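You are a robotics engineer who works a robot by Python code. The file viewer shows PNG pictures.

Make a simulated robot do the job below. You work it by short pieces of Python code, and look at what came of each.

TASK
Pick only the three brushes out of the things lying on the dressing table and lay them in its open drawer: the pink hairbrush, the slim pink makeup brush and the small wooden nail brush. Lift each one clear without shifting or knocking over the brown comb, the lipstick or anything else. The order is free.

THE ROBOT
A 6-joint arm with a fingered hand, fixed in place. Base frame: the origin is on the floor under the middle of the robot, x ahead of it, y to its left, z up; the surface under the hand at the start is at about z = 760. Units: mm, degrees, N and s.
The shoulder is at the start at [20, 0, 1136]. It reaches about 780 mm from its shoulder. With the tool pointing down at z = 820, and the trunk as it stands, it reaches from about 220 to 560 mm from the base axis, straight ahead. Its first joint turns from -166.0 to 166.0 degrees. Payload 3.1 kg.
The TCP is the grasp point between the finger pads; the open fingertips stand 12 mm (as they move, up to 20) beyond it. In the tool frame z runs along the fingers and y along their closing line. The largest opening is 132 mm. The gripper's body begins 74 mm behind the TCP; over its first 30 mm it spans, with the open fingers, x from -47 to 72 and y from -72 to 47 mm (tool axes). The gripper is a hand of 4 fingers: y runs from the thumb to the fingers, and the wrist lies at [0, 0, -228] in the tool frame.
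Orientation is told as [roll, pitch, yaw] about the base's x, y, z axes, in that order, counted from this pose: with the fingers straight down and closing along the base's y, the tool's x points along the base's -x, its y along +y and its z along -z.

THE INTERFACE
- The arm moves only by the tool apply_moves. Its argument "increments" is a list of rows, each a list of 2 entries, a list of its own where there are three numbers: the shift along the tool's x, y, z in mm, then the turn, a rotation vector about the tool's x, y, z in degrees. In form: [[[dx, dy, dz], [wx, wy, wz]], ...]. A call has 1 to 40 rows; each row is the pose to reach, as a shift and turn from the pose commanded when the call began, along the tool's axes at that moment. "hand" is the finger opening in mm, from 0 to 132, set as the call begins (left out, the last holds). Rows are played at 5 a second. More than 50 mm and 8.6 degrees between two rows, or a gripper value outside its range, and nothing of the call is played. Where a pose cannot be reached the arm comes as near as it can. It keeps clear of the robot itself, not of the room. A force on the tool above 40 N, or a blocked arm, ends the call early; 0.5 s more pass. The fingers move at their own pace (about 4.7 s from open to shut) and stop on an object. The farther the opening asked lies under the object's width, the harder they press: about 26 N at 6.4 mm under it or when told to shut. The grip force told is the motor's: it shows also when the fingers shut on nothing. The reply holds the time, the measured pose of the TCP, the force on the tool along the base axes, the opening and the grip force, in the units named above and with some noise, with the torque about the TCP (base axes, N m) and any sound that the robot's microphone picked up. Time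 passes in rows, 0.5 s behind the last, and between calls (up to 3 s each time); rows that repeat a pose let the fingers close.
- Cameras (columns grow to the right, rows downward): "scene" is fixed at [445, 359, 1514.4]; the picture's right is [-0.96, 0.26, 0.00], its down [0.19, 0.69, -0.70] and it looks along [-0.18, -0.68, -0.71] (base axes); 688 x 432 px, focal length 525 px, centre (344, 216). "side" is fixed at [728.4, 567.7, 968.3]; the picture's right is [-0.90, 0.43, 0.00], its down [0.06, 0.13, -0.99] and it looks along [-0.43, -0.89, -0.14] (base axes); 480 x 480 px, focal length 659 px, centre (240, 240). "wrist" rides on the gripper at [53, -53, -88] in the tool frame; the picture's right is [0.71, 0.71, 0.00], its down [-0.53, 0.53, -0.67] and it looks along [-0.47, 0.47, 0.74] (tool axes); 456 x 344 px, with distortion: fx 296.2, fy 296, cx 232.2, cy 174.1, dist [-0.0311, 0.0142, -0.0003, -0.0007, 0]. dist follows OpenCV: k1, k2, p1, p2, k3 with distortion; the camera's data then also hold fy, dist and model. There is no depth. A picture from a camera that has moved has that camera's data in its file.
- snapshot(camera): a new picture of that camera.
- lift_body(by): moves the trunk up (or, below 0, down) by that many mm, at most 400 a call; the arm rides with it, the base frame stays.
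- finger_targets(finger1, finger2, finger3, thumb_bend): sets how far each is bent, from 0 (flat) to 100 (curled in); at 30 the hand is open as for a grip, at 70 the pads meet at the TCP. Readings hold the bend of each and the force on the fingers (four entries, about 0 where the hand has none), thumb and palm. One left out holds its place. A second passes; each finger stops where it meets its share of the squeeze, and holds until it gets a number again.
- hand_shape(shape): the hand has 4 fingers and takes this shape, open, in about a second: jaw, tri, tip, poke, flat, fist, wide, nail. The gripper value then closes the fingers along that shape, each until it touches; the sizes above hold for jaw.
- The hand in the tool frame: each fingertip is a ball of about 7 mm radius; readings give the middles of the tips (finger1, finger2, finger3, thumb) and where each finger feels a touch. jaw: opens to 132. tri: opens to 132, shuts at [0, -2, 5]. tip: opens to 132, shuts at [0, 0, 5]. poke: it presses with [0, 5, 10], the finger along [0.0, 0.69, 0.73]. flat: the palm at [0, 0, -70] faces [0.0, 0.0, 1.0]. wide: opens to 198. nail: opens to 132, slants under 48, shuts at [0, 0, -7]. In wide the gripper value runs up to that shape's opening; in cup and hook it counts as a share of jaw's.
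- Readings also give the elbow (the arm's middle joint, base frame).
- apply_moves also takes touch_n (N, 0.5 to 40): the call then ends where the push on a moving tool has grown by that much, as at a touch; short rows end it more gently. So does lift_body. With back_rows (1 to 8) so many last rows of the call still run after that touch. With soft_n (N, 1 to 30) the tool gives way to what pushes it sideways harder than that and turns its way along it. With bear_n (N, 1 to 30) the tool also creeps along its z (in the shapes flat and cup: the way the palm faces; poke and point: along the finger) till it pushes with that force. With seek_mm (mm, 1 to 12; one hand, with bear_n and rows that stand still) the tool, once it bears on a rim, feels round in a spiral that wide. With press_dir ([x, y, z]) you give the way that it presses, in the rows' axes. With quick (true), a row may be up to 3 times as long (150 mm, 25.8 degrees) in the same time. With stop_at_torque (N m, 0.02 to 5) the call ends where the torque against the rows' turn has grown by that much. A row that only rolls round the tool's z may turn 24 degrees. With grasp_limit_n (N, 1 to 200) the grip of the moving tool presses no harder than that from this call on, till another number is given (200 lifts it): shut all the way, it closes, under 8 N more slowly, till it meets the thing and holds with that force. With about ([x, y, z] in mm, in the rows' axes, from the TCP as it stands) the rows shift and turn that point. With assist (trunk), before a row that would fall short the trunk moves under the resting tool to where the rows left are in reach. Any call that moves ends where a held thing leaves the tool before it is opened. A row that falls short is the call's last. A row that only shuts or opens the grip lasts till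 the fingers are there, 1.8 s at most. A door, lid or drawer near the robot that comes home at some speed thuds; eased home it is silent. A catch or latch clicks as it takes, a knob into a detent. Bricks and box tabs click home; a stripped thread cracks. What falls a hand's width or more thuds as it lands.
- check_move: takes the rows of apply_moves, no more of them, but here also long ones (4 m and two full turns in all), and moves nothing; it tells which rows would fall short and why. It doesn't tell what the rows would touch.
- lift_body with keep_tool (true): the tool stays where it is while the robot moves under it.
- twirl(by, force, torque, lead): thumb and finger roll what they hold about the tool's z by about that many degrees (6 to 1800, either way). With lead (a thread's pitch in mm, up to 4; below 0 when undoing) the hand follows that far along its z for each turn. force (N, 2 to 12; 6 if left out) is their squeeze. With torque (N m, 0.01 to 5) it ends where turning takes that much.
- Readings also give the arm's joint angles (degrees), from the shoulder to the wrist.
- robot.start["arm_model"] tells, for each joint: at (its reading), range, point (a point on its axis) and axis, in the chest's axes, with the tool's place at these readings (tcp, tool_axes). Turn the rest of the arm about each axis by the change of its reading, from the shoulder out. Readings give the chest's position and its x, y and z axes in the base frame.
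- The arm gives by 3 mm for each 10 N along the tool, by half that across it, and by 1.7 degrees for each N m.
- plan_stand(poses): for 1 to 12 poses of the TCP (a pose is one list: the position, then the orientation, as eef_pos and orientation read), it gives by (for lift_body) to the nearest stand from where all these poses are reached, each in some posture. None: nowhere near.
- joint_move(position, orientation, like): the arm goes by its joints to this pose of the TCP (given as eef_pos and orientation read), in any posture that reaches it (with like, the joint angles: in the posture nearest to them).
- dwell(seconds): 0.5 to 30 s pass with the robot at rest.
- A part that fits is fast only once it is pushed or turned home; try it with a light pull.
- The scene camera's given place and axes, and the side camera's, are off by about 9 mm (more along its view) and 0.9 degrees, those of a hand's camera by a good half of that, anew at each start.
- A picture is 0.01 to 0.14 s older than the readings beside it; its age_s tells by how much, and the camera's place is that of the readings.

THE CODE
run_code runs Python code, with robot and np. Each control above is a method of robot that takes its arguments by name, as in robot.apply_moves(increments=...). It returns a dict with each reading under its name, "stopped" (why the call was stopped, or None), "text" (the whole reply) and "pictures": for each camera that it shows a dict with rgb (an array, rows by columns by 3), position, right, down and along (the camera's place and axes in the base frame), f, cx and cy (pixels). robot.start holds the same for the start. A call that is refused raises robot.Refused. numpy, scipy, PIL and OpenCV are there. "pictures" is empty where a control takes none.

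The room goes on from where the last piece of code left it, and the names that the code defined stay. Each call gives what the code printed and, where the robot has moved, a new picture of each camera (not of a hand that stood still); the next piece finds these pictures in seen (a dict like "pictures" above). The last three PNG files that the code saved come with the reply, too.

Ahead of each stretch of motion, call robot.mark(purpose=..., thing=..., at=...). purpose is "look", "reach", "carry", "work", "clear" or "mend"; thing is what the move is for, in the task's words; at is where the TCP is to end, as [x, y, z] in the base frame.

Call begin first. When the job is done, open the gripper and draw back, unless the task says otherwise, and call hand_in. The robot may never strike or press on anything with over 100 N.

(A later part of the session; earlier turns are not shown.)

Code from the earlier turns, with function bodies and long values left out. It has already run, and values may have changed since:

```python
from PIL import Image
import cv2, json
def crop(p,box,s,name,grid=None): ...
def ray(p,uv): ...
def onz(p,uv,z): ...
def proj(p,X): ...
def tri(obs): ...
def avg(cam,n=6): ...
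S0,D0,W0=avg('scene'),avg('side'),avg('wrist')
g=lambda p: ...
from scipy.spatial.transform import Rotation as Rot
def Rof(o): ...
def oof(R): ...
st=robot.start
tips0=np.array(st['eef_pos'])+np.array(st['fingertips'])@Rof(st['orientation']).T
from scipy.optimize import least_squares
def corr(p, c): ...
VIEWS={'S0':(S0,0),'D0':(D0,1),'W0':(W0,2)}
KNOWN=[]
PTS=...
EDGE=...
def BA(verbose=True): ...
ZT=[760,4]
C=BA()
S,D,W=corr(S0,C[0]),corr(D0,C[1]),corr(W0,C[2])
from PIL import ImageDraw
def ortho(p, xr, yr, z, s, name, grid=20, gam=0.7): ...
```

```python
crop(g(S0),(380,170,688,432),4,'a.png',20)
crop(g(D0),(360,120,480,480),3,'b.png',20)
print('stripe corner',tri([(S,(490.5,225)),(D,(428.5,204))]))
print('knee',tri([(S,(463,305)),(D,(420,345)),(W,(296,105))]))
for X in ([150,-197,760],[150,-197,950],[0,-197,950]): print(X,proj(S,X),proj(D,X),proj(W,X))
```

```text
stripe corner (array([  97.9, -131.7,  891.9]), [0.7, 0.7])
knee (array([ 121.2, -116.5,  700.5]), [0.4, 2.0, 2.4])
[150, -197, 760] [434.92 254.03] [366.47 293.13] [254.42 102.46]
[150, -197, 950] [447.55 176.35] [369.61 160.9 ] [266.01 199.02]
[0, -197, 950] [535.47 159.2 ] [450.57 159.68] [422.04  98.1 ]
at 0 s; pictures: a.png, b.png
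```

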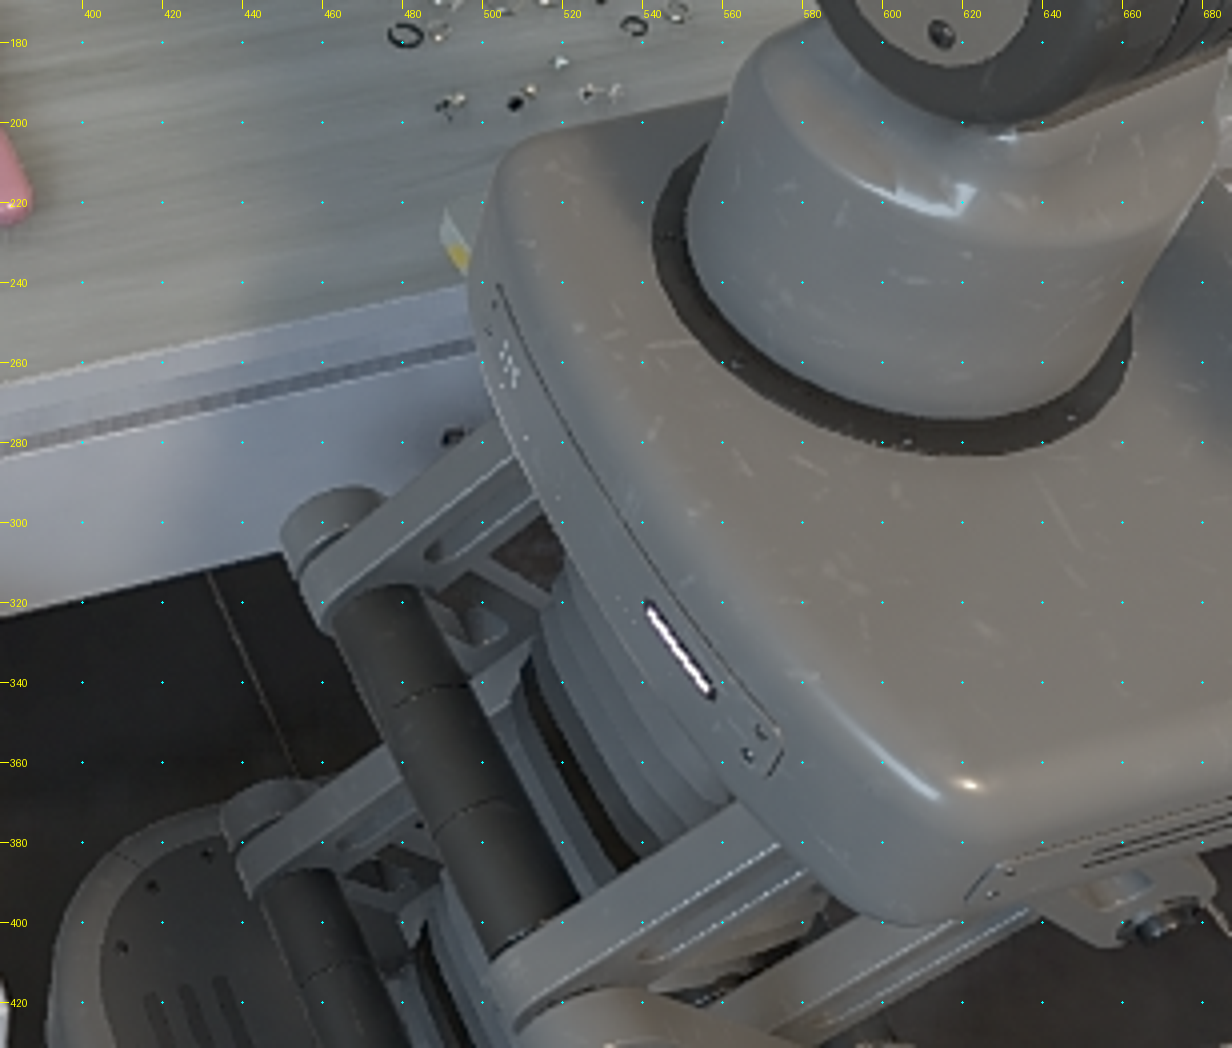

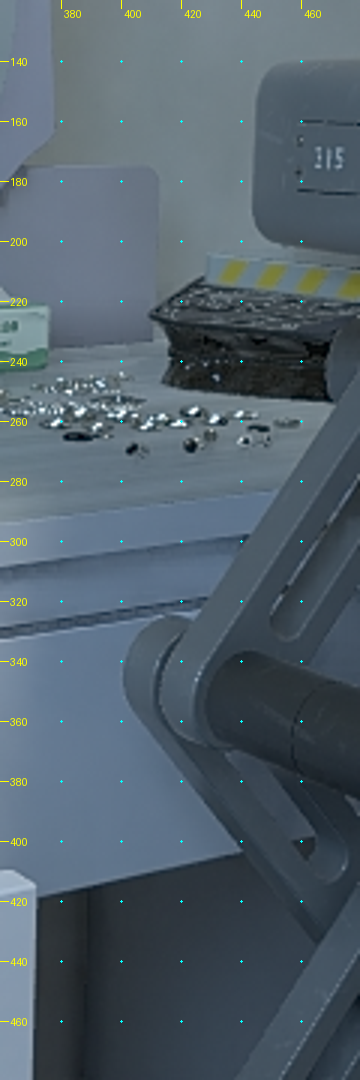

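```python
print(onz(S,(540,197),975),onz(S,(540,197),960))
from scipy.interpolate import PchipInterpolator
def show(r):
    for k in r:
        if k not in('text','pictures','chest axes','elbow'): print(k,r[k],end='; ')
    print()
HB=np.array([229.,-420,773])
robot.mark(purpose='reach',thing='pink hairbrush',at=HB.tolist())
r=robot.lift_body(by=-190); show(r)
r=robot.hand_shape(shape='tip'); show(r)
```

```text
[ 54.15 -96.03 975.  ] [  43.05 -108.82  960.  ]
stopped None; t 2.9; eef_pos [81.1, -313.2, 867.1]; orientation [0.0, -0.1, 0.1]; force [0.0, -0.3, 0.5]; moment [-0.04, 0.02, -0.02]; opening 131.9; finger_force 0.1; shape jaw; bend [30.0, 30.0, 30.0, 30.0]; finger forces [0.0, 0.0, 0.1, 0.0, 0.0, 0.1]; fingertips [[71.8, -0.2, 5.1], [-0.4, 72.0, 5.3], [-72.4, -0.6, 5.3], [-0.6, -72.6, 4.6]]; joint angles [79.1, 8.1, 0.0, 114.4, 0.0, 57.5, -169.0]; trunk travel left (down, up) [-71.0, 315.0]; chest position [-0.8, -0.0, 945.1]; 
stopped None; t 3.8; eef_pos [81.1, -313.1, 866.6]; orientation [0.0, -0.1, 0.1]; force [-0.3, -0.1, 1.3]; moment [0.03, -0.03, -0.07]; opening 132.0; finger_force 0.1; shape tip; bend [8.0, 30.0, 8.0, 25.0]; finger forces [0.1, 0.0, 0.1, 0.0, 0.0, 0.0]; fingertips [[92.8, -0.3, -6.4], [-0.4, 72.0, 5.3], [-93.2, -0.1, -6.3], [-0.6, -72.6, 4.6]]; joint angles [79.1, 8.1, 0.0, 114.5, 0.0, 57.4, -169.0]; trunk travel left (down, up) [-71.0, 315.0]; chest position [-0.8, -0.0, 945.1];
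at 4 s; pictures: scene, wrist, side
```

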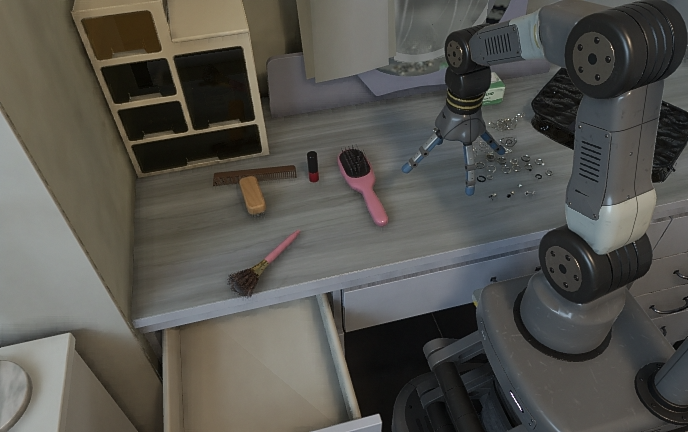

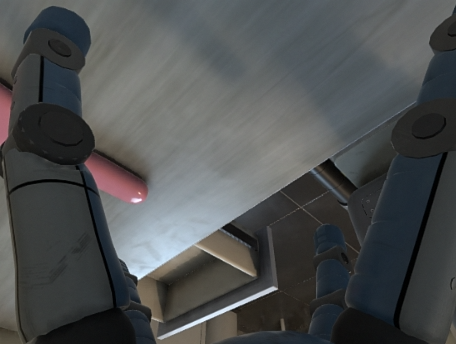

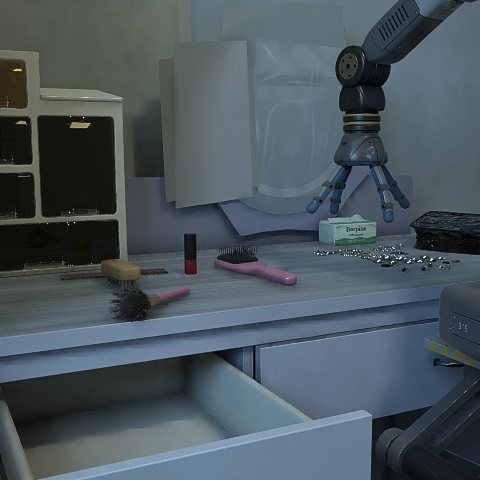

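```python
from scipy.interpolate import CubicSpline
last=r
def cur(): return np.array(last['eef_pos'],float),Rof(last['orientation'])
def Rz(a): return Rot.from_euler('z',a,degrees=True).as_matrix()
def path(wps,v=32,w=7,blend=25,hold=0):
    """smooth path through waypoints (pos,R) with rounded corners and eased ends -> list of (pos,R)"""
    p0,Rc=cur()
    Ps=[p0]+[np.array(p,float) for p,_ in wps]
    Vs=[np.zeros(3)]+[Rot.from_matrix(Rc.T@R).as_rotvec(degrees=True) for _,R in wps]
    Q=np.hstack([Ps,Vs])
    T=np.concatenate([[0],np.cumsum([max(np.linalg.norm(d[:3])/v,np.linalg.norm(d[3:])/w,1e-3) for d in np.diff(Q,axis=0)])])
    lin=lambda t: np.array([np.interp(t,T,Q[:,k]) for k in range(6)]).T
    def sm(t):
        h=min(blend/v,t,T[-1]-t)
        return lin(t+np.linspace(-h,h,21)).mean(0)
    n=int(np.ceil(T[-1]+2))
    sp=np.array([min(1,(i+1)/3,(n-i)/3) for i in range(n)]); ts=np.cumsum(sp)/sp.sum()*T[-1]
    qs=[sm(min(t,T[-1])) for t in ts]; qs+= [qs[-1]]*hold
    return [[(Rc.T@(q[:3]-p0)).round(2).tolist(),q[3:].round(3).tolist()] for q in qs]
def go(wps,v=32,w=7,blend=25,hold=0,**kw):
    global last
    rows=path(wps,v,w,blend,hold)
    last=robot.apply_moves(increments=rows,**kw); show(last); return last
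def chk(wps,**kw):
    rows=path(wps,**kw); t=robot.check_move(increments=rows)['text']; print(len(rows),t); return t
def Rlean(phi,th,sd):
    a=np.array([np.cos(np.radians(phi)),np.sin(np.radians(phi)),0]); up=np.array([0,0,1.]); s=np.cross(up,a)
    y=s*np.cos(np.radians(sd))+up*np.sin(np.radians(sd))
    z0=np.cross(-a,y); z=z0*np.cos(np.radians(th))+a*np.sin(np.radians(th))
    return np.array([np.cross(y,z),y,z]).T
RN=Rlean(-84.6,14,7); print(RN,oof(RN))
NBc=np.array([450.7,-410,784.7]); NB=NBc-5*RN[:,2]
pre=NB-55*RN[:,2]; print(NB,pre)
t=chk([([330,-355,872],Rlean(-65,9,5)),(pre,RN),(NB,RN)])
tips1=np.array(r['eef_pos'])+np.array(r['fingertips'])@Rof(r['orientation']).T
S1,D1,W1=avg('scene'),avg('side'),avg('wrist')
print(proj(S,tips1),proj(D,tips1))
crop(g(S1),(390,90,520,210),7,'a.png',10)
crop(g(D1),(295,110,420,235),7,'b.png',10)
```

```text
[[-0.06  0.99  0.14]
 [ 0.97  0.09 -0.23]
 [-0.24  0.12 -0.96]] [  7.21 -13.89 -86.34]
[ 450.   -408.85  789.52] [ 442.27 -396.22  842.48]
18 every row is in reach
fingertips at the last pose, as now bent (base frame): [[442.0, -317.0, 774.0], [521.0, -403.0, 794.0], [454.0, -497.0, 818.0], [377.0, -416.0, 777.0]]
[[500.25 150.67]
 [468.55 190.49]
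 [405.27 168.83]
 [438.   140.59]] [[403.95 204.6 ]
 [386.95 218.23]
 [310.2  209.38]
 [333.27 209.92]]
at 4 s; pictures: scene, wrist, side, a.png, b.png
```

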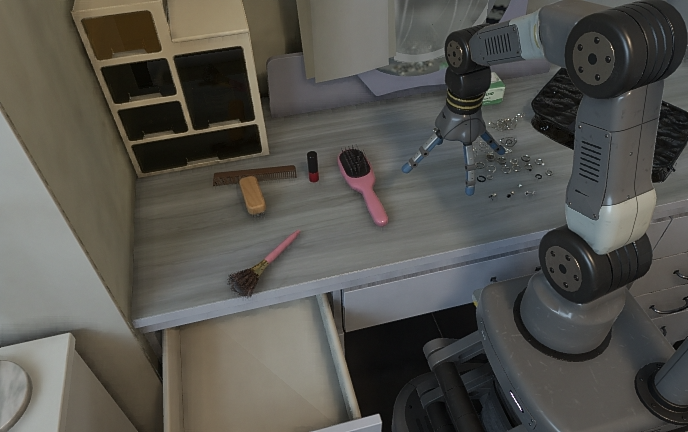

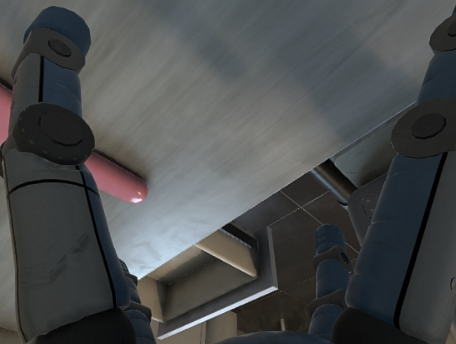

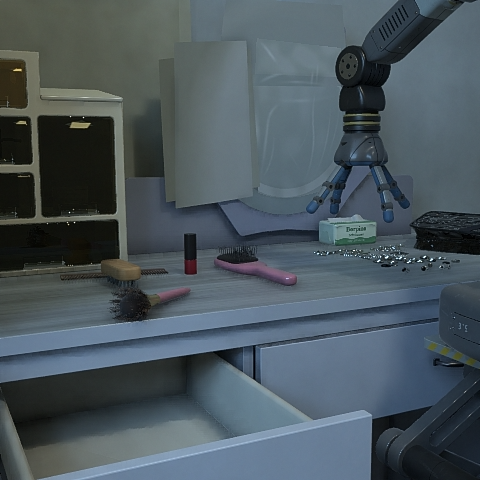

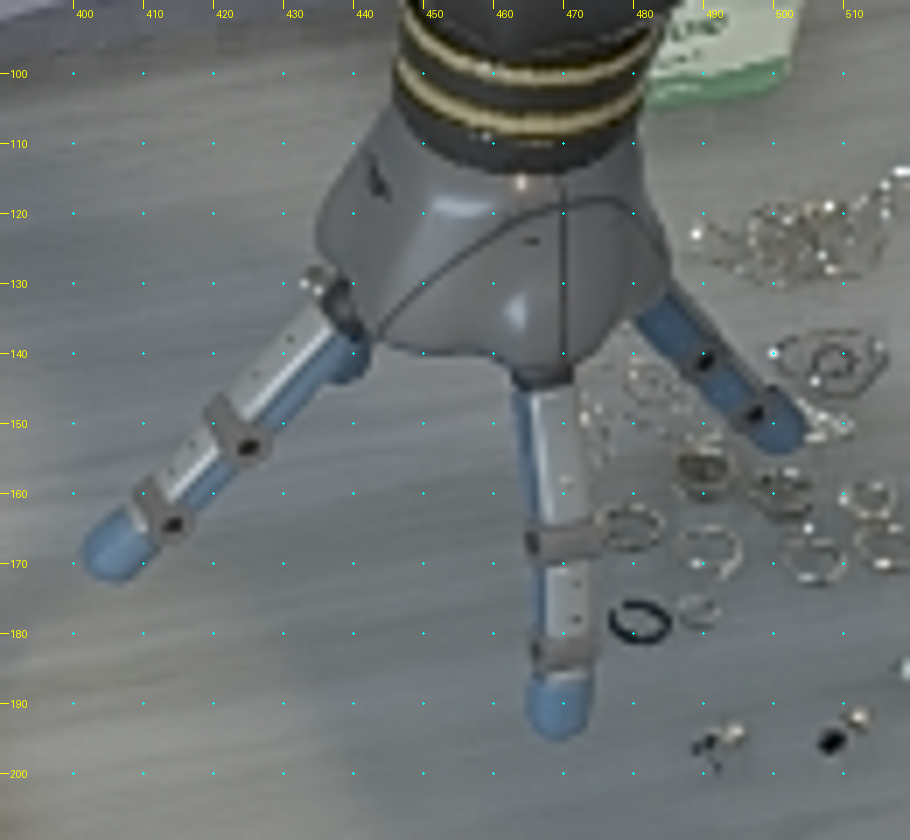

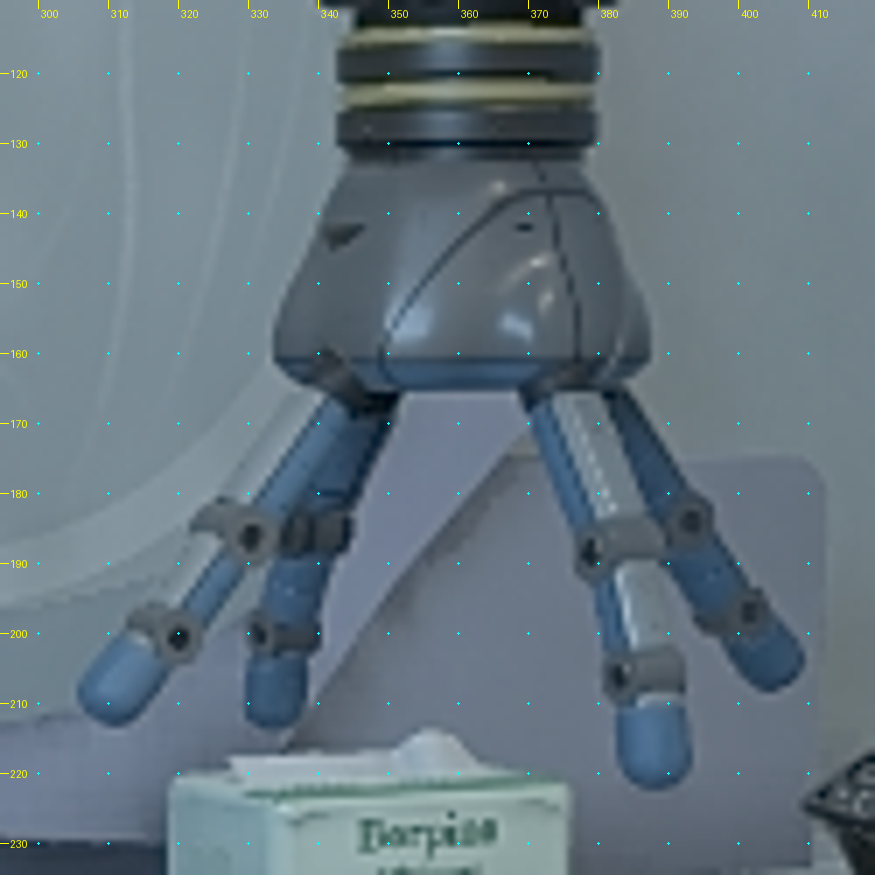

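```python
for v,uvs in [('S0',[(500.8,150.3),(469.3,190.6),(405.7,168.2),(438.3,140.3)]),('D0',[(404.7,203.7),(388,217),(310.8,208.2),(334,209)])]:
    for X,uv in zip(tips1,uvs): KNOWN.append((v,X,uv,.7))
robot.mark(purpose='reach',thing='small wooden nail brush',at=NB.round(1).tolist())
go([([330,-355,872],Rlean(-65,9,5)),(pre,RN)],hand=60)
S2,D2,W2=avg('scene'),avg('side'),avg('wrist')
def tipsnow(): p,R=cur(); return p+np.array(last['fingertips'])@R.T
tips2=tipsnow(); print(tips2,proj(S,tips2),proj(D,tips2))
def overlay(p,c,pts,s,name,box=None,lines=[]):
    q=corr(p,c); h,w=np.asarray(p['rgb']).shape[:2]; box=box or (0,0,w,h)
    crop(g(p),box,s,name,20 if s<6 else 10); im=Image.open(name); d=ImageDraw.Draw(im)
    f=lambda X: tuple((proj(q,X)-box[:2]+.5)*s)
    for X in pts:
        u,v=f(X); d.line([u-5,v,u+5,v],fill=(255,0,0)); d.line([u,v-5,u,v+5],fill=(255,0,0))
    for L in lines: d.line([f(X) for X in L],fill=(0,255,0))
    im.save(name)
a=np.array([.094,-.996,0]);s_=np.array([.996,.094,0]);c0=np.array([451.5,-418,793.5])
rect=[c0+i*46*a+j*17.5*s_ for i,j in[(1,1),(1,-1),(-1,-1),(-1,1),(1,1)]]
overlay(W2,C[2],tips2,3,'a.png',lines=[rect,[x-[0,0,17.5] for x in rect]])
overlay(S2,C[0],tips2,6,'b.png',box=(200,100,330,240))
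overlay(D2,C[1],tips2,6,'c.png',box=(60,170,210,310))
```

```text
stopped None; t 8.0; eef_pos [439.6, -395.5, 841.8]; orientation [7.2, -14.0, -86.1]; force [-0.1, 0.0, -1.0]; moment [0.0, 0.0, -0.01]; opening 60.2; finger_force 0.2; shape tip; bend [11.0, 52.0, 9.0, 52.0]; finger forces [0.1, 0.1, 0.0, 0.1, 0.0, 0.0]; fingertips [[89.6, -0.3, -4.3], [0.2, 37.4, 5.1], [-92.0, 0.6, -5.6], [0.4, -36.9, 4.6]]; joint angles [41.5, 55.4, 0.0, 44.1, -5.1, 65.7, -44.6]; joints allow a turn about the tool's z of [210.0, -120.0]; trunk travel left (down, up) [-71.0, 315.0]; chest position [1.4, -0.9, 944.6]; 
[[ 432.78 -307.8   824.23]
 [ 477.25 -392.83  841.39]
 [ 445.47 -483.21  869.52]
 [ 403.78 -399.78  832.79]] [[267.06 217.43]
 [235.31 183.72]
 [244.09 139.55]
 [274.35 177.48]] [[154.1  252.75]
 [106.49 235.36]
 [110.81 210.31]
 [152.62 237.44]]
at 8 s; pictures: scene, wrist, side, a.png, b.png, c.png
```

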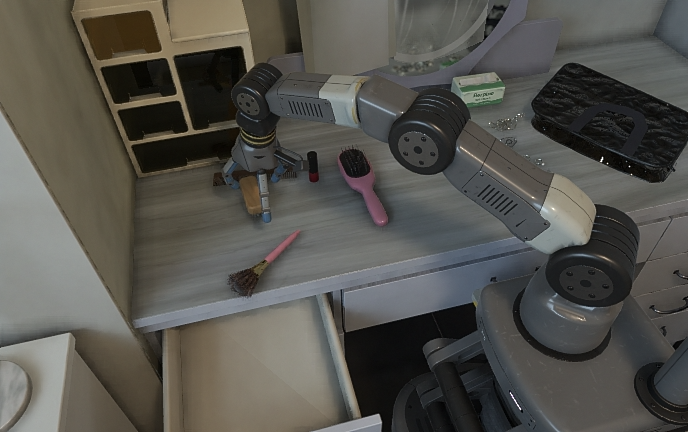

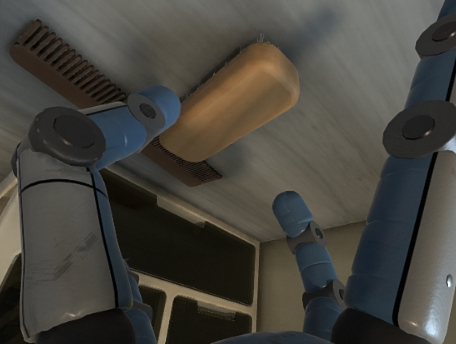

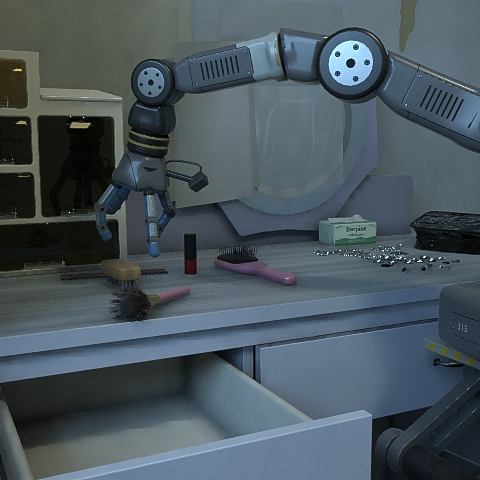

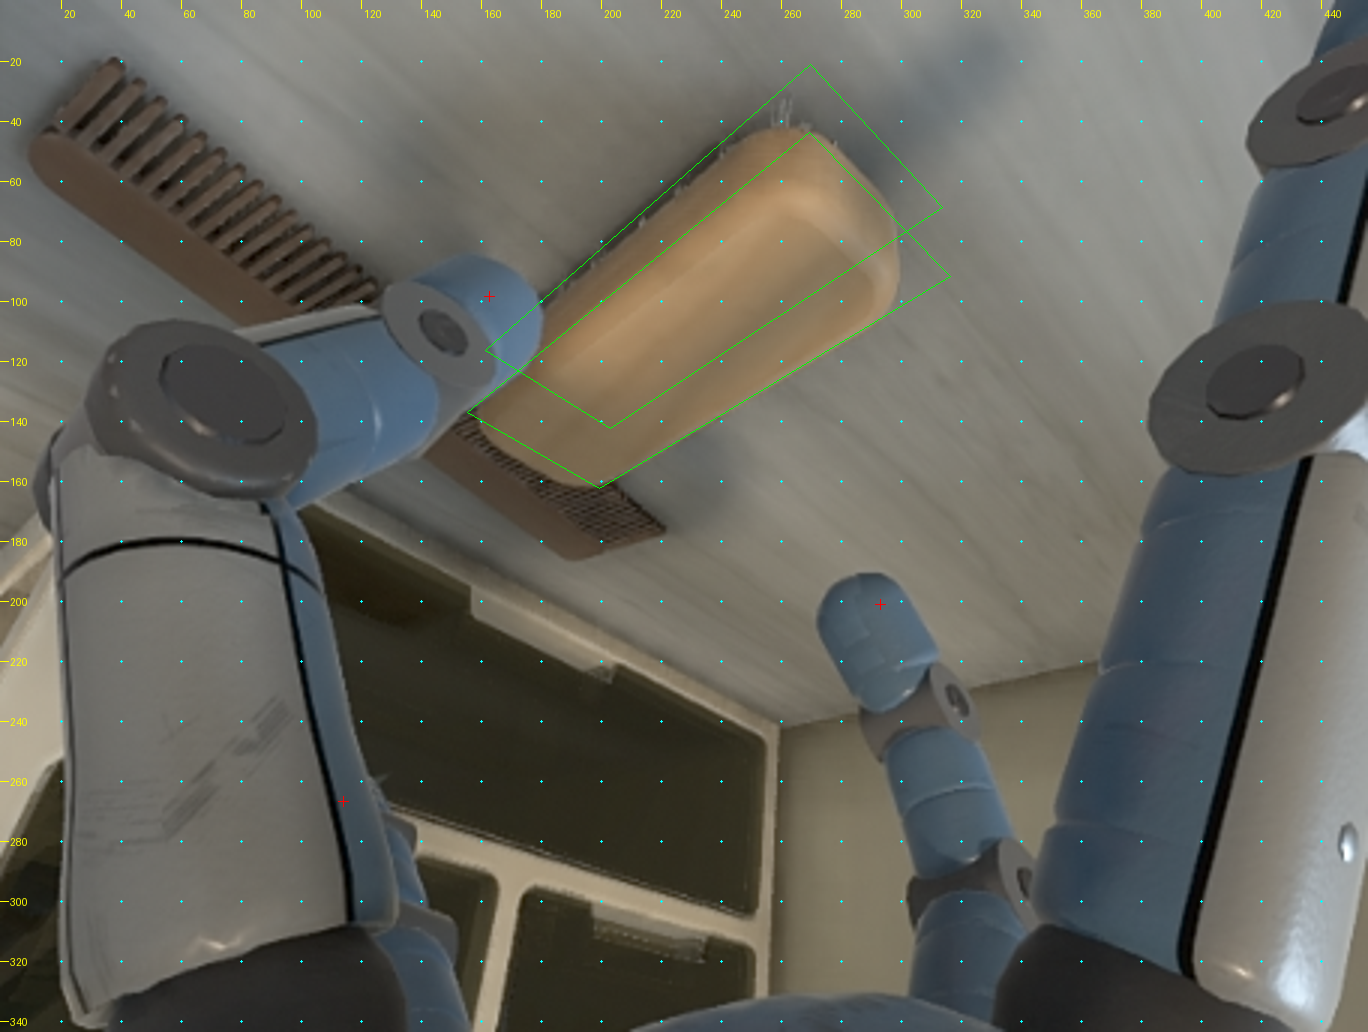

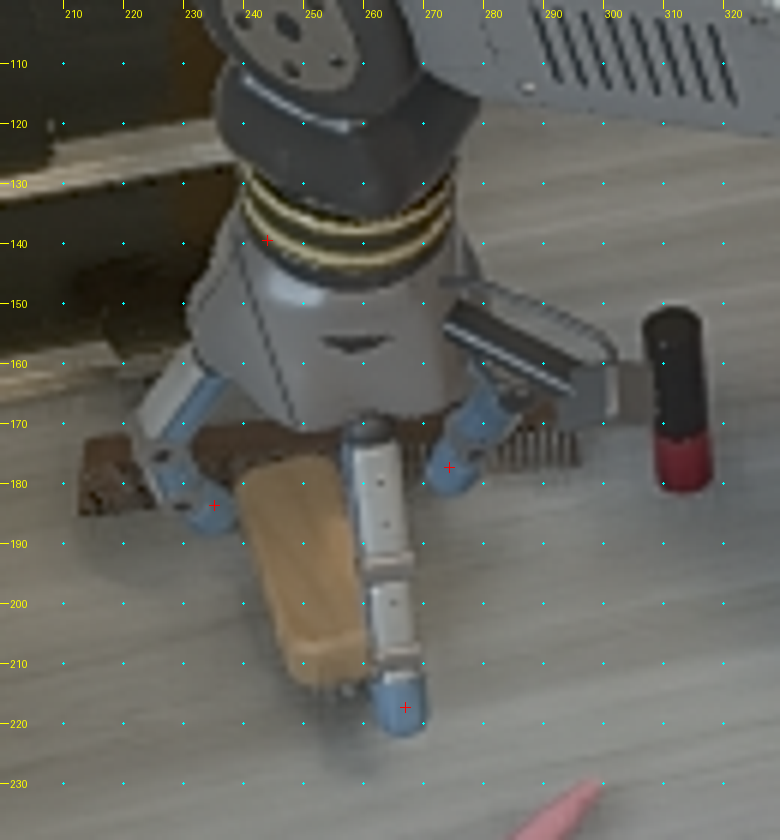

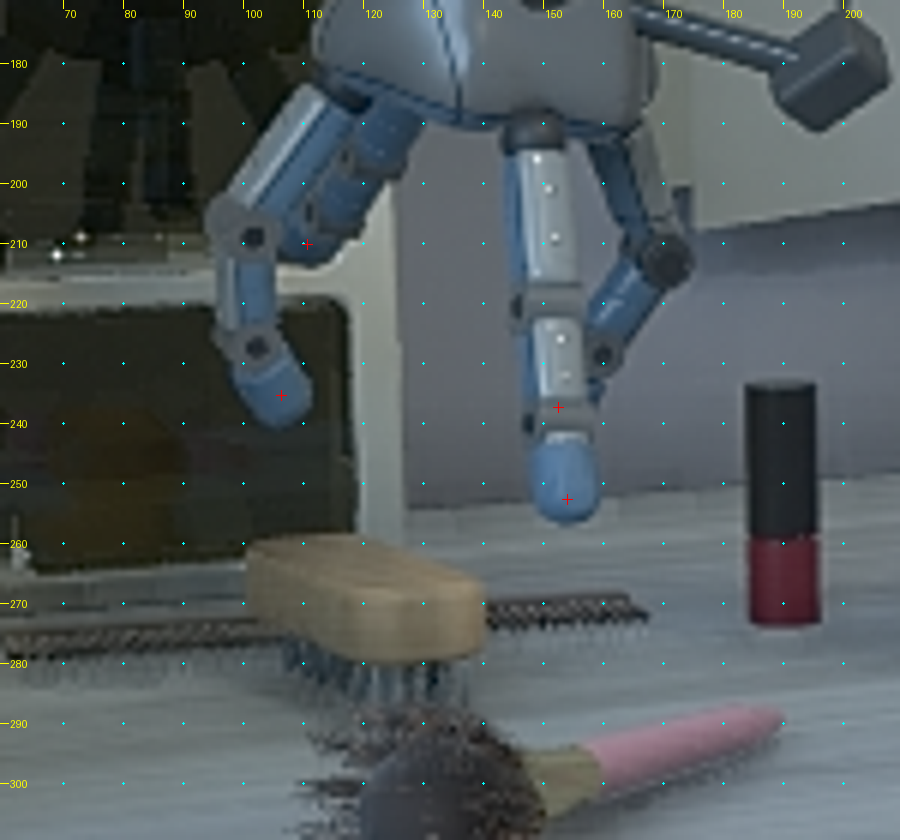

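```python
q=robot.snapshot(camera='wrist'); print(q.keys(), q['text'])
print(W2['position'], q['pictures']['wrist']['position'], seen['wrist']['position'])
def camoff(Wp,rd):
    R=Rof(rd['orientation']); return R.T@(Wp['position']-np.array(rd['eef_pos'])), R.T@np.array([Wp['right'],Wp['down'],Wp['along']]).T
print(camoff(W0,st)); print(camoff(W1,r)); print(camoff(W2,last))
print(robot.check_move(increments=[[[0,0,0],[0,0,0]]])['text']); print(tips2)
```

```text
dict_keys(['stopped', 'text', 'taken', 'pictures']) taken
[ 371.7 -329.8  909. ] [ 371.7 -329.8  909. ] [ 371.7 -329.8  909. ]
(array([ 54.64, -53.7 , -88.4 ]), array([[ 0.7 , -0.53, -0.47],
       [ 0.71,  0.52,  0.47],
       [-0.  , -0.67,  0.74]]))
(array([ 53.54, -52.41, -89.09]), array([[ 0.71, -0.53, -0.47],
       [ 0.71,  0.53,  0.47],
       [ 0.  , -0.67,  0.75]]))
(array([ 51.82, -52.48, -89.46]), array([[ 0.71, -0.53, -0.47],
       [ 0.71,  0.53,  0.47],
       [ 0.  , -0.67,  0.74]]))
every row is in reach
fingertips at the last pose, as now bent (base frame): [[435.0, -308.0, 825.0], [478.0, -393.0, 843.0], [446.0, -483.0, 871.0], [405.0, -400.0, 834.0]]
[[ 432.78 -307.8   824.23]
 [ 477.25 -392.83  841.39]
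 [ 445.47 -483.21  869.52]
 [ 403.78 -399.78  832.79]]
at 8 s; pictures: scene, wrist, side
```

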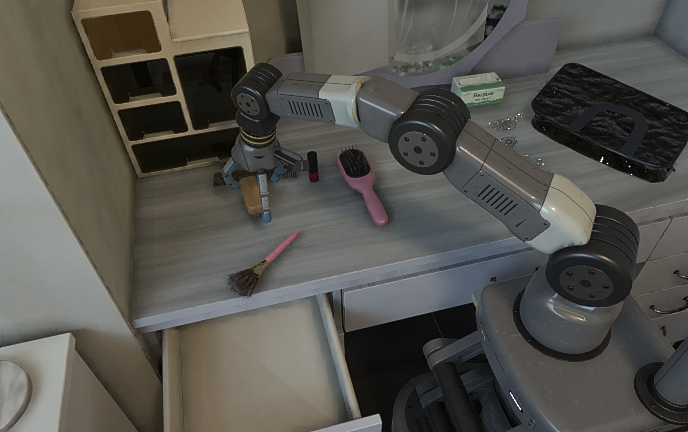

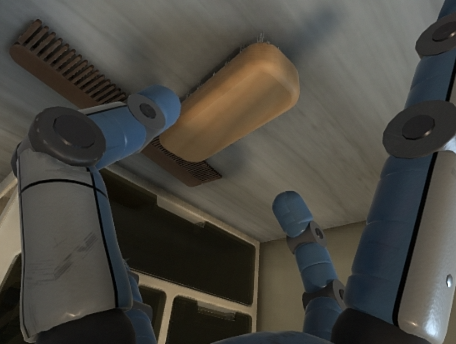

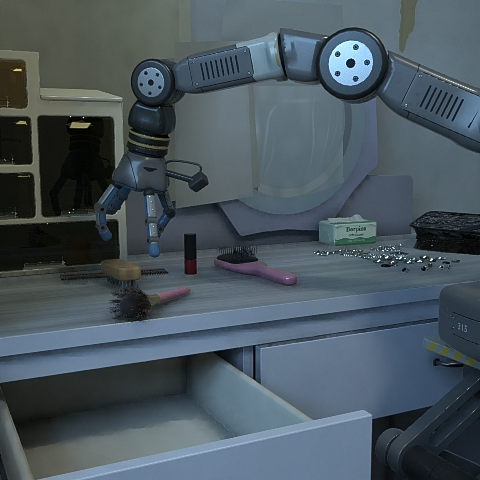

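```python
import re
def cur():
    t=robot.check_move(increments=[[[0,0,0],[0,0,0]]])['text']
    T=np.array(json.loads(re.search(r'\(base frame\): (\[\[.*?\]\])',t).group(1)))
    R=RC if RC is not None else Rof(last['orientation'])
    return (T-np.array(last['fingertips'])@R.T).mean(0),R
RC=None
print(cur()[0])
NBc=np.array([451.,-413,784.7]); NB=NBc-5*RN[:,2]
t=chk([(NB,RN)],v=15)
if t.startswith('every'):
    go([(NB,RN)],v=15,hand=56)
    if not last['stopped']:
        last=robot.apply_moves(increments=[[[0,0,0],[0,0,0]]],hand=20,grasp_limit_n=15); show(last)
S3,D3,W3=avg('scene',3),avg('side',3),avg('wrist',3)
overlay(S3,C[0],tipsnow(),6,'b.png',box=(200,120,330,260))
overlay(D3,C[1],tipsnow(),6,'c.png',box=(60,190,210,330))
```

```text
[ 440.78 -395.6   843.07]
6 every row is in reach
fingertips at the last pose, as now bent (base frame): [[445.0, -324.0, 772.0], [488.0, -410.0, 789.0], [455.0, -500.0, 817.0], [415.0, -416.0, 780.0]]
stopped None; t 9.6; eef_pos [449.7, -411.8, 789.7]; orientation [7.0, -13.9, -86.7]; force [0.7, -0.2, -0.7]; moment [0.02, 0.01, 0.01]; opening 55.4; finger_force 0.1; shape tip; bend [9.0, 53.0, 7.0, 53.0]; finger forces [0.0, 0.1, 0.0, 0.0, 0.0, 0.0]; fingertips [[92.3, 0.0, -5.9], [0.1, 35.1, 4.6], [-94.2, -0.3, -8.6], [0.0, -33.6, 5.3]]; joint angles [42.1, 65.7, 0.0, 35.2, -5.1, 64.4, -44.6]; joints allow a turn about the tool's z of [210.0, -120.0]; trunk travel left (down, up) [-71.0, 315.0]; chest position [1.5, -1.0, 944.6]; 
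stopped None; t 10.9; eef_pos [449.7, -411.8, 788.7]; orientation [7.0, -13.9, -86.7]; force [-0.1, -0.4, -0.3]; mean force [-0.19, 0.23, 0.05]; moment [0.04, 0.0, 0.0]; opening 32.2; finger_force 14.7; shape tip; bend [15.0, 60.0, 16.0, 61.0]; finger forces [0.0, 14.1, 0.0, 0.0, 14.1, 0.0]; fingertips [[87.2, 0.4, -2.0], [0.0, 22.6, 5.1], [-85.9, -0.2, -1.5], [0.1, -20.6, 4.1]]; touch [None, [-0.1, 18.5, 4.5], None, [0.3, -16.7, 5.5]]; joint angles [42.1, 65.6, 0.0, 35.4, -5.1, 64.2, -44.6]; joints allow a turn about the tool's z of [210.0, -120.0]; trunk travel left (down, up) [-71.0, 315.0]; chest position [1.5, -1.0, 944.6];
at 11 s; pictures: scene, wrist, side, b.png, c.png
```

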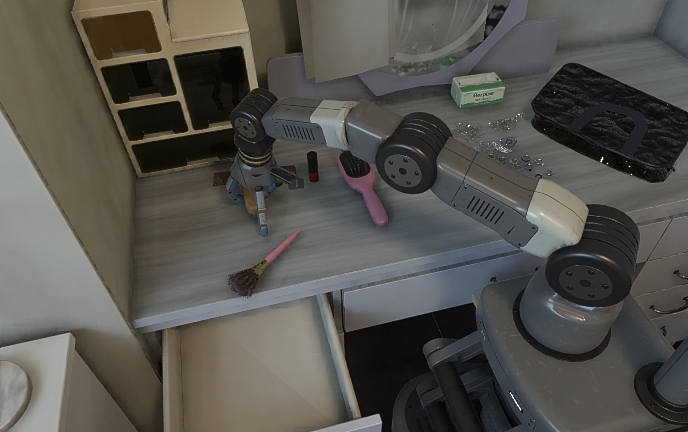

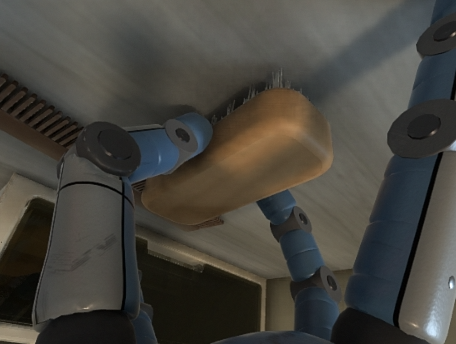

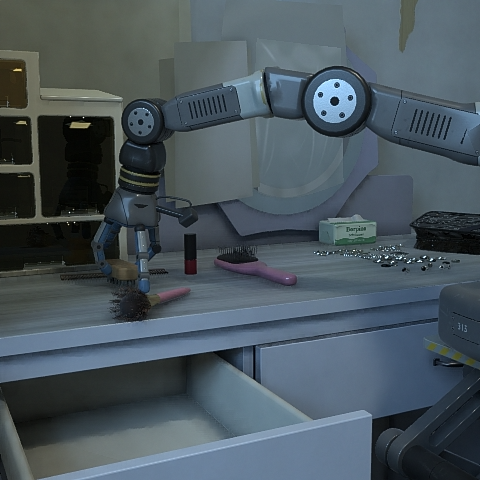

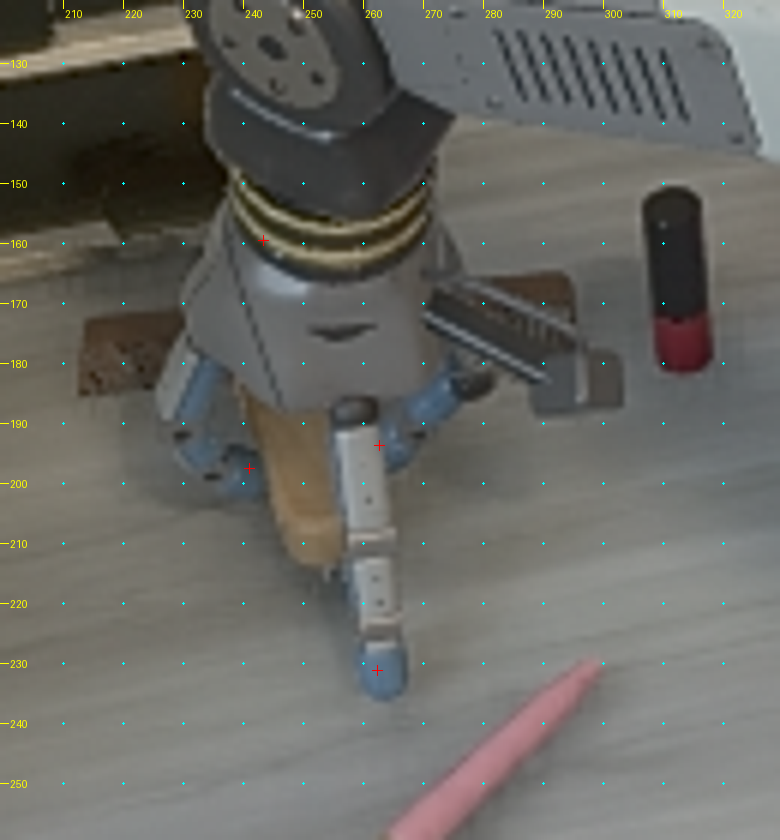

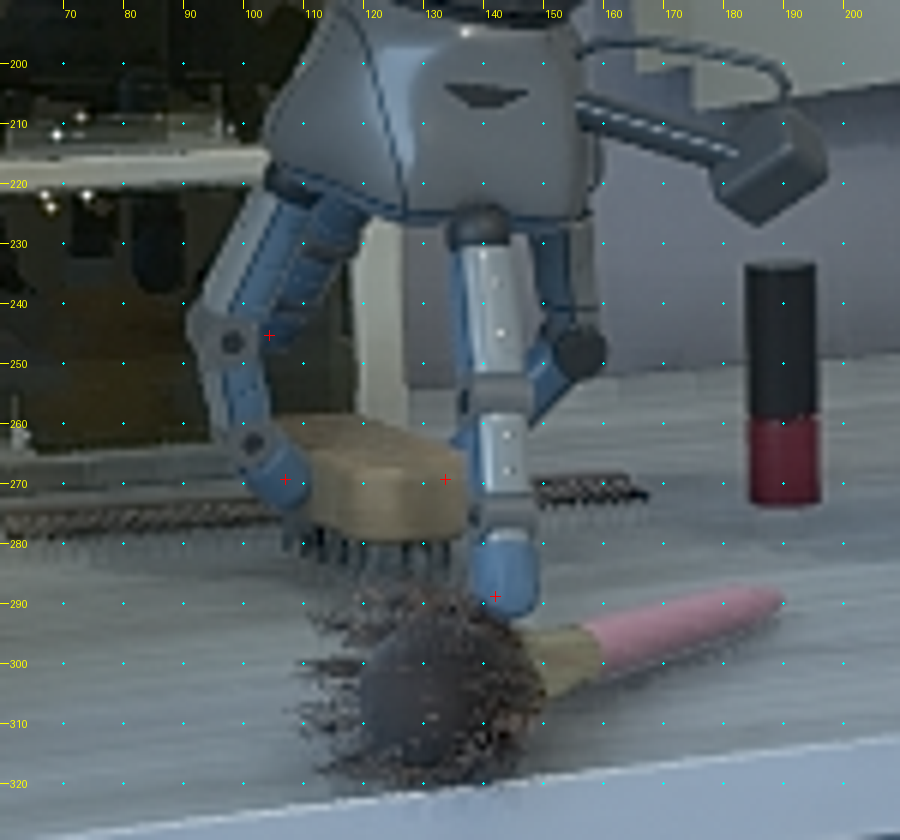

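```python
RN2=Rlean(0,13,7)
NBp=np.array([536,-85,619.])
wps=[([440,-392,858],RN),([500,-190,865],Rlean(-25,13.5,7)),([536,-85,830],RN2),([536,-85,730],RN2)]
t=chk(wps,v=28)
if t.startswith('every'):
    robot.mark(purpose='carry',thing='small wooden nail brush',at=NBp.tolist())
    go(wps,v=28)
S4,D4,W4=avg('scene',3),avg('side',3),avg('wrist',3)
def boxl(z,x0=368,x1=645,y0=-197,y1=20): 
    c=np.array([[x0,y0,z],[x0,y1,z],[x1,y1,z],[x1,y0,z]],float)
    return np.concatenate([np.linspace(c[i],c[i+1],12) for i in range(3)])
def vis(p,L): return [X for X in L if (X-p['position'])@p['along']>0.6*np.linalg.norm(X-p['position'])]
overlay(W4,np.zeros(6),tipsnow(),3,'a.png',lines=[vis(W4,boxl(590)),vis(W4,boxl(678))])
overlay(D4,C[1],tipsnow(),3,'c.png',box=(0,220,400,480),lines=[boxl(678)])
```

```text
21 every row is in reach
fingertips at the last pose, as now bent (base frame): [[451.0, -82.0, 714.0], [537.0, -61.0, 729.0], [620.0, -87.0, 752.0], [537.0, -105.0, 724.0]]
stopped None; t 15.5; eef_pos [536.6, -83.8, 730.6]; orientation [7.3, -12.9, -1.6]; force [-0.3, -0.1, -0.5]; moment [0.01, -0.03, 0.0]; opening 31.8; finger_force 14.6; shape tip; bend [24.0, 60.0, 21.0, 61.0]; finger forces [0.1, 13.7, 0.0, 0.0, 13.7, 0.0]; fingertips [[78.9, -0.2, 3.0], [0.0, 22.6, 5.1], [-80.8, -0.2, 2.8], [0.1, -20.6, 4.1]]; touch [None, [0.4, 18.5, 4.1], None, [0.1, -16.5, 5.1]]; joint angles [13.6, 52.8, 0.0, 73.4, 14.4, 43.5, -112.4]; joints allow a turn about the tool's z of [280.0, -60.0]; trunk travel left (down, up) [-71.0, 315.0]; chest position [1.3, 0.4, 945.3];
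at 15 s; pictures: scene, wrist, side, a.png, c.png
```

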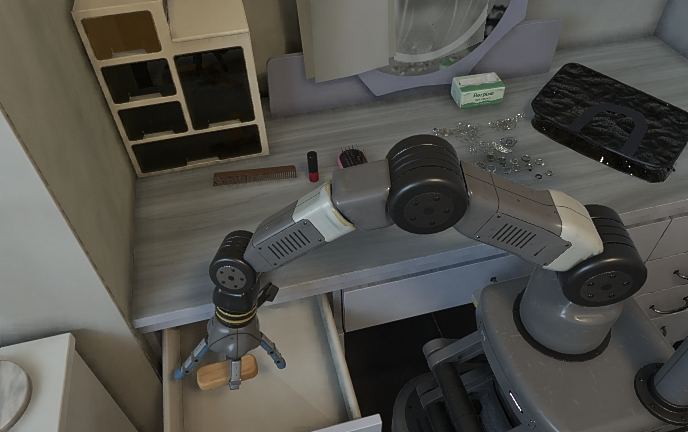

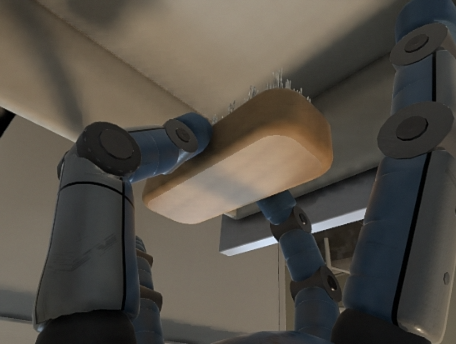

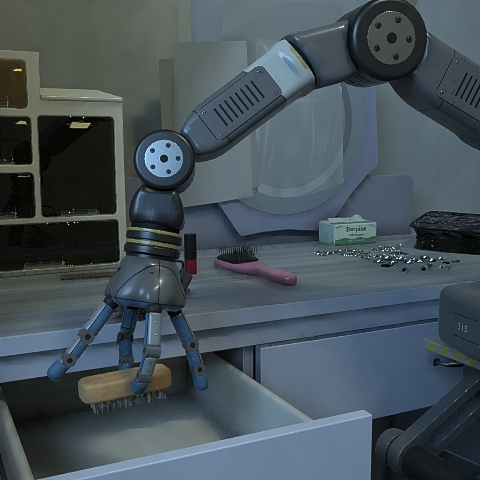

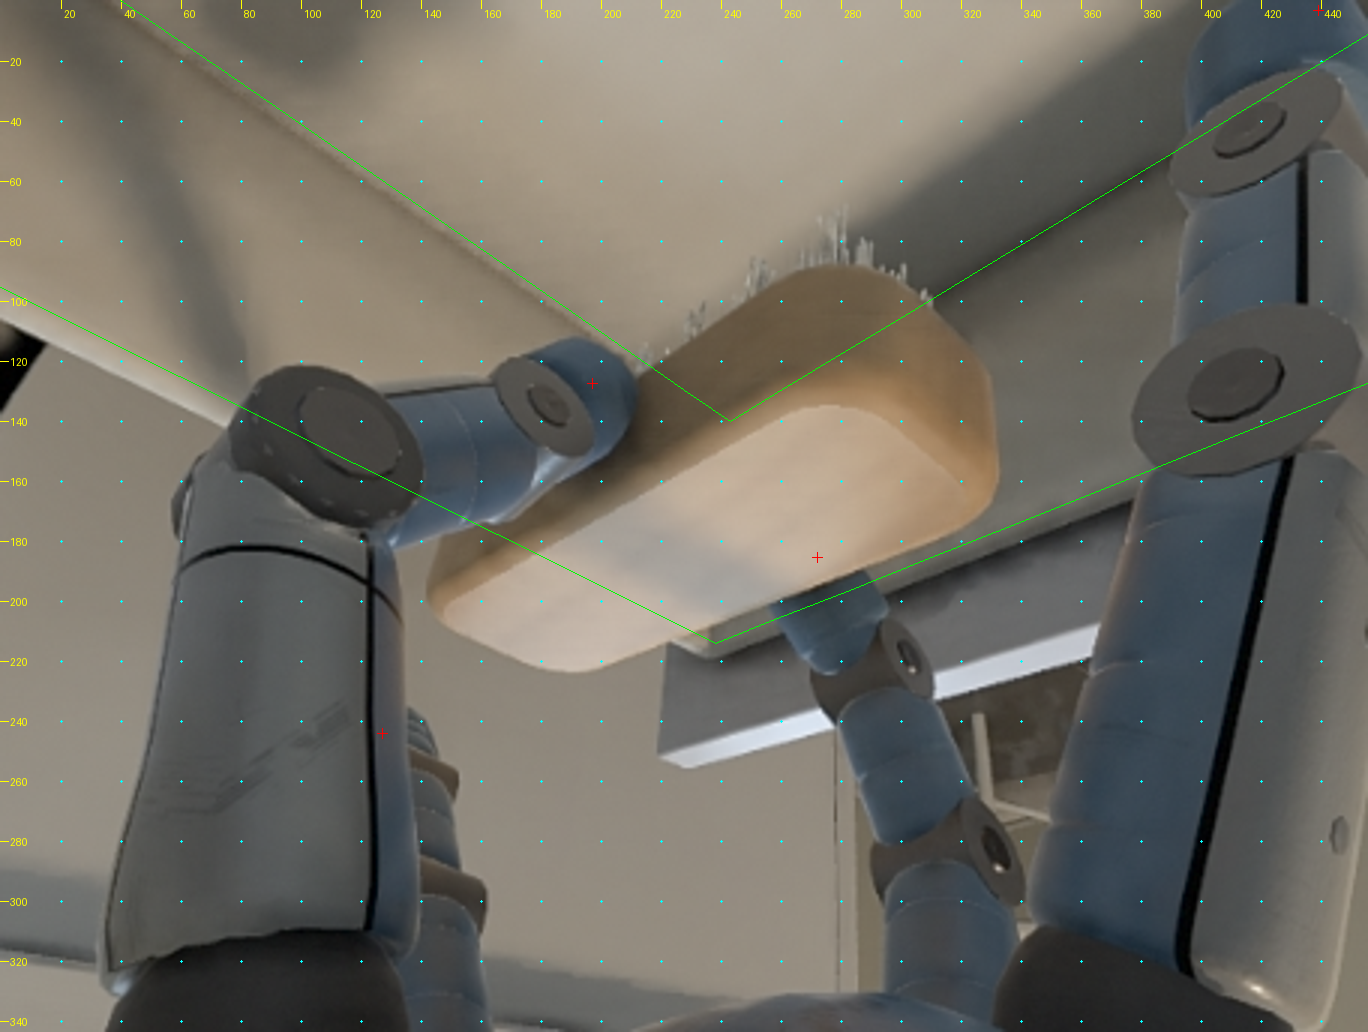

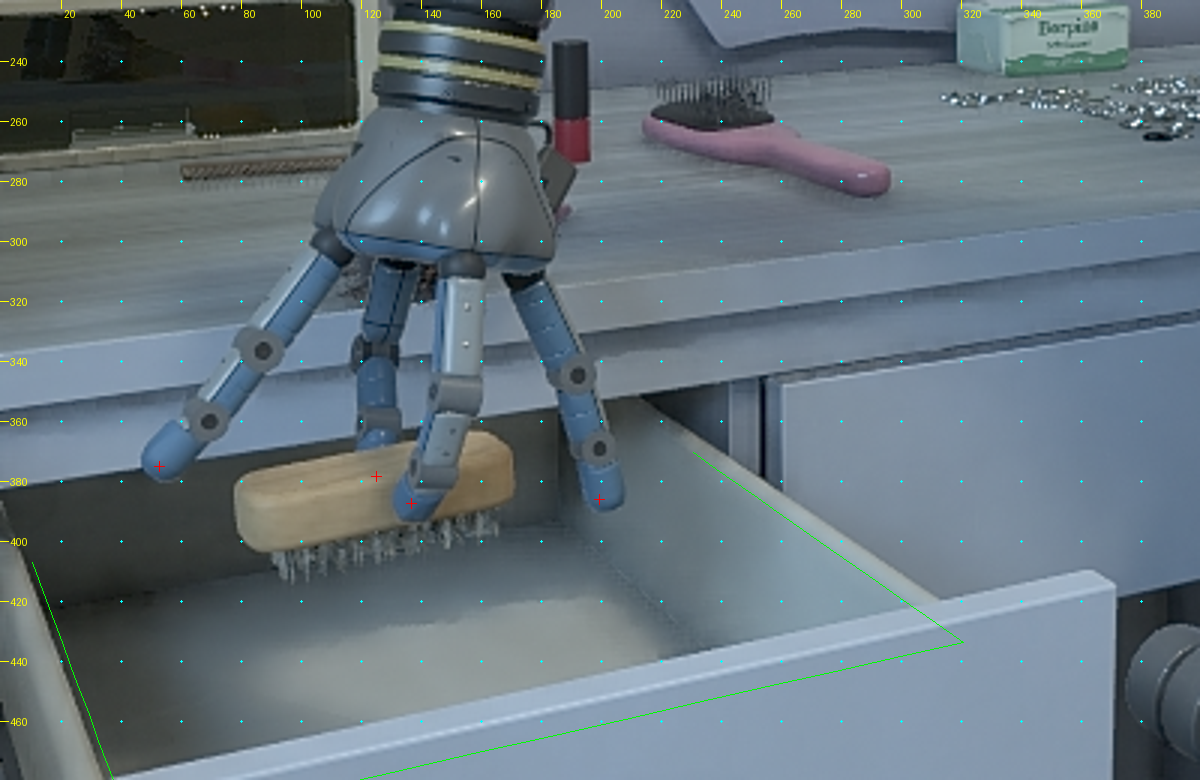

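```python
RN3=Rlean(0,13,7)
t=chk([([538,-85,636],RN3),([538,-85,608],RN3)],v=22)
if t.startswith('every'):
    go([([538,-85,634],RN3)],v=22)
    if not last['stopped']:
        go([([538,-85,608],RN3)],v=3,touch_n=2)
```

```text
8 every row is in reach
fingertips at the last pose, as now bent (base frame): [[462.0, -83.0, 588.0], [539.0, -62.0, 606.0], [617.0, -87.0, 623.0], [539.0, -105.0, 601.0]]
stopped None; t 17.2; eef_pos [539.3, -85.3, 633.4]; orientation [7.3, -12.8, -1.7]; force [-0.4, 0.4, -1.0]; moment [0.01, -0.02, 0.0]; opening 31.8; finger_force 15.2; shape tip; bend [24.0, 60.0, 21.0, 61.0]; finger forces [0.0, 13.7, 0.0, 0.0, 13.7, 0.0]; fingertips [[78.9, -0.2, 3.0], [0.0, 22.6, 5.1], [-80.8, -0.2, 2.8], [0.1, -20.6, 4.1]]; touch [None, [0.1, 19.3, 3.8], None, [0.8, -17.5, 4.3]]; joint angles [13.6, 66.6, 0.0, 68.7, 17.5, 34.8, -116.3]; joints allow a turn about the tool's z of [290.0, -50.0]; trunk travel left (down, up) [-71.0, 315.0]; chest position [1.3, 0.4, 945.3]; 
stopped stopped in row 10: the force on the tool changed by as much as was asked; the commanded pose now lies on the row's line, as far along as the tool got; t 19.7; eef_pos [537.0, -84.7, 614.4]; orientation [7.3, -12.9, -1.6]; force [-0.5, -0.3, 1.8]; moment [0.01, -0.03, 0.0]; opening 31.8; finger_force 14.9; shape tip; bend [24.0, 60.0, 21.0, 61.0]; finger forces [0.0, 13.9, 0.0, 0.0, 14.6, 0.0]; fingertips [[78.9, -0.2, 3.0], [0.0, 22.6, 5.1], [-80.6, -0.3, 2.4], [0.1, -20.6, 4.1]]; touch [None, [-0.3, 18.5, 4.3], None, [-0.1, -17.6, 4.6]]; joint angles [13.5, 69.7, 0.0, 67.1, 18.1, 33.2, -117.0]; joints allow a turn about the tool's z of [290.0, -50.0]; trunk travel left (down, up) [-71.0, 315.0]; chest position [1.1, 0.3, 945.3]; stopped in row 10 the force on the tool changed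 by as much as was asked; the commanded pose now lies on the row's line, as far along as the tool got;
at 20 s; pictures: scene, wrist, side
```

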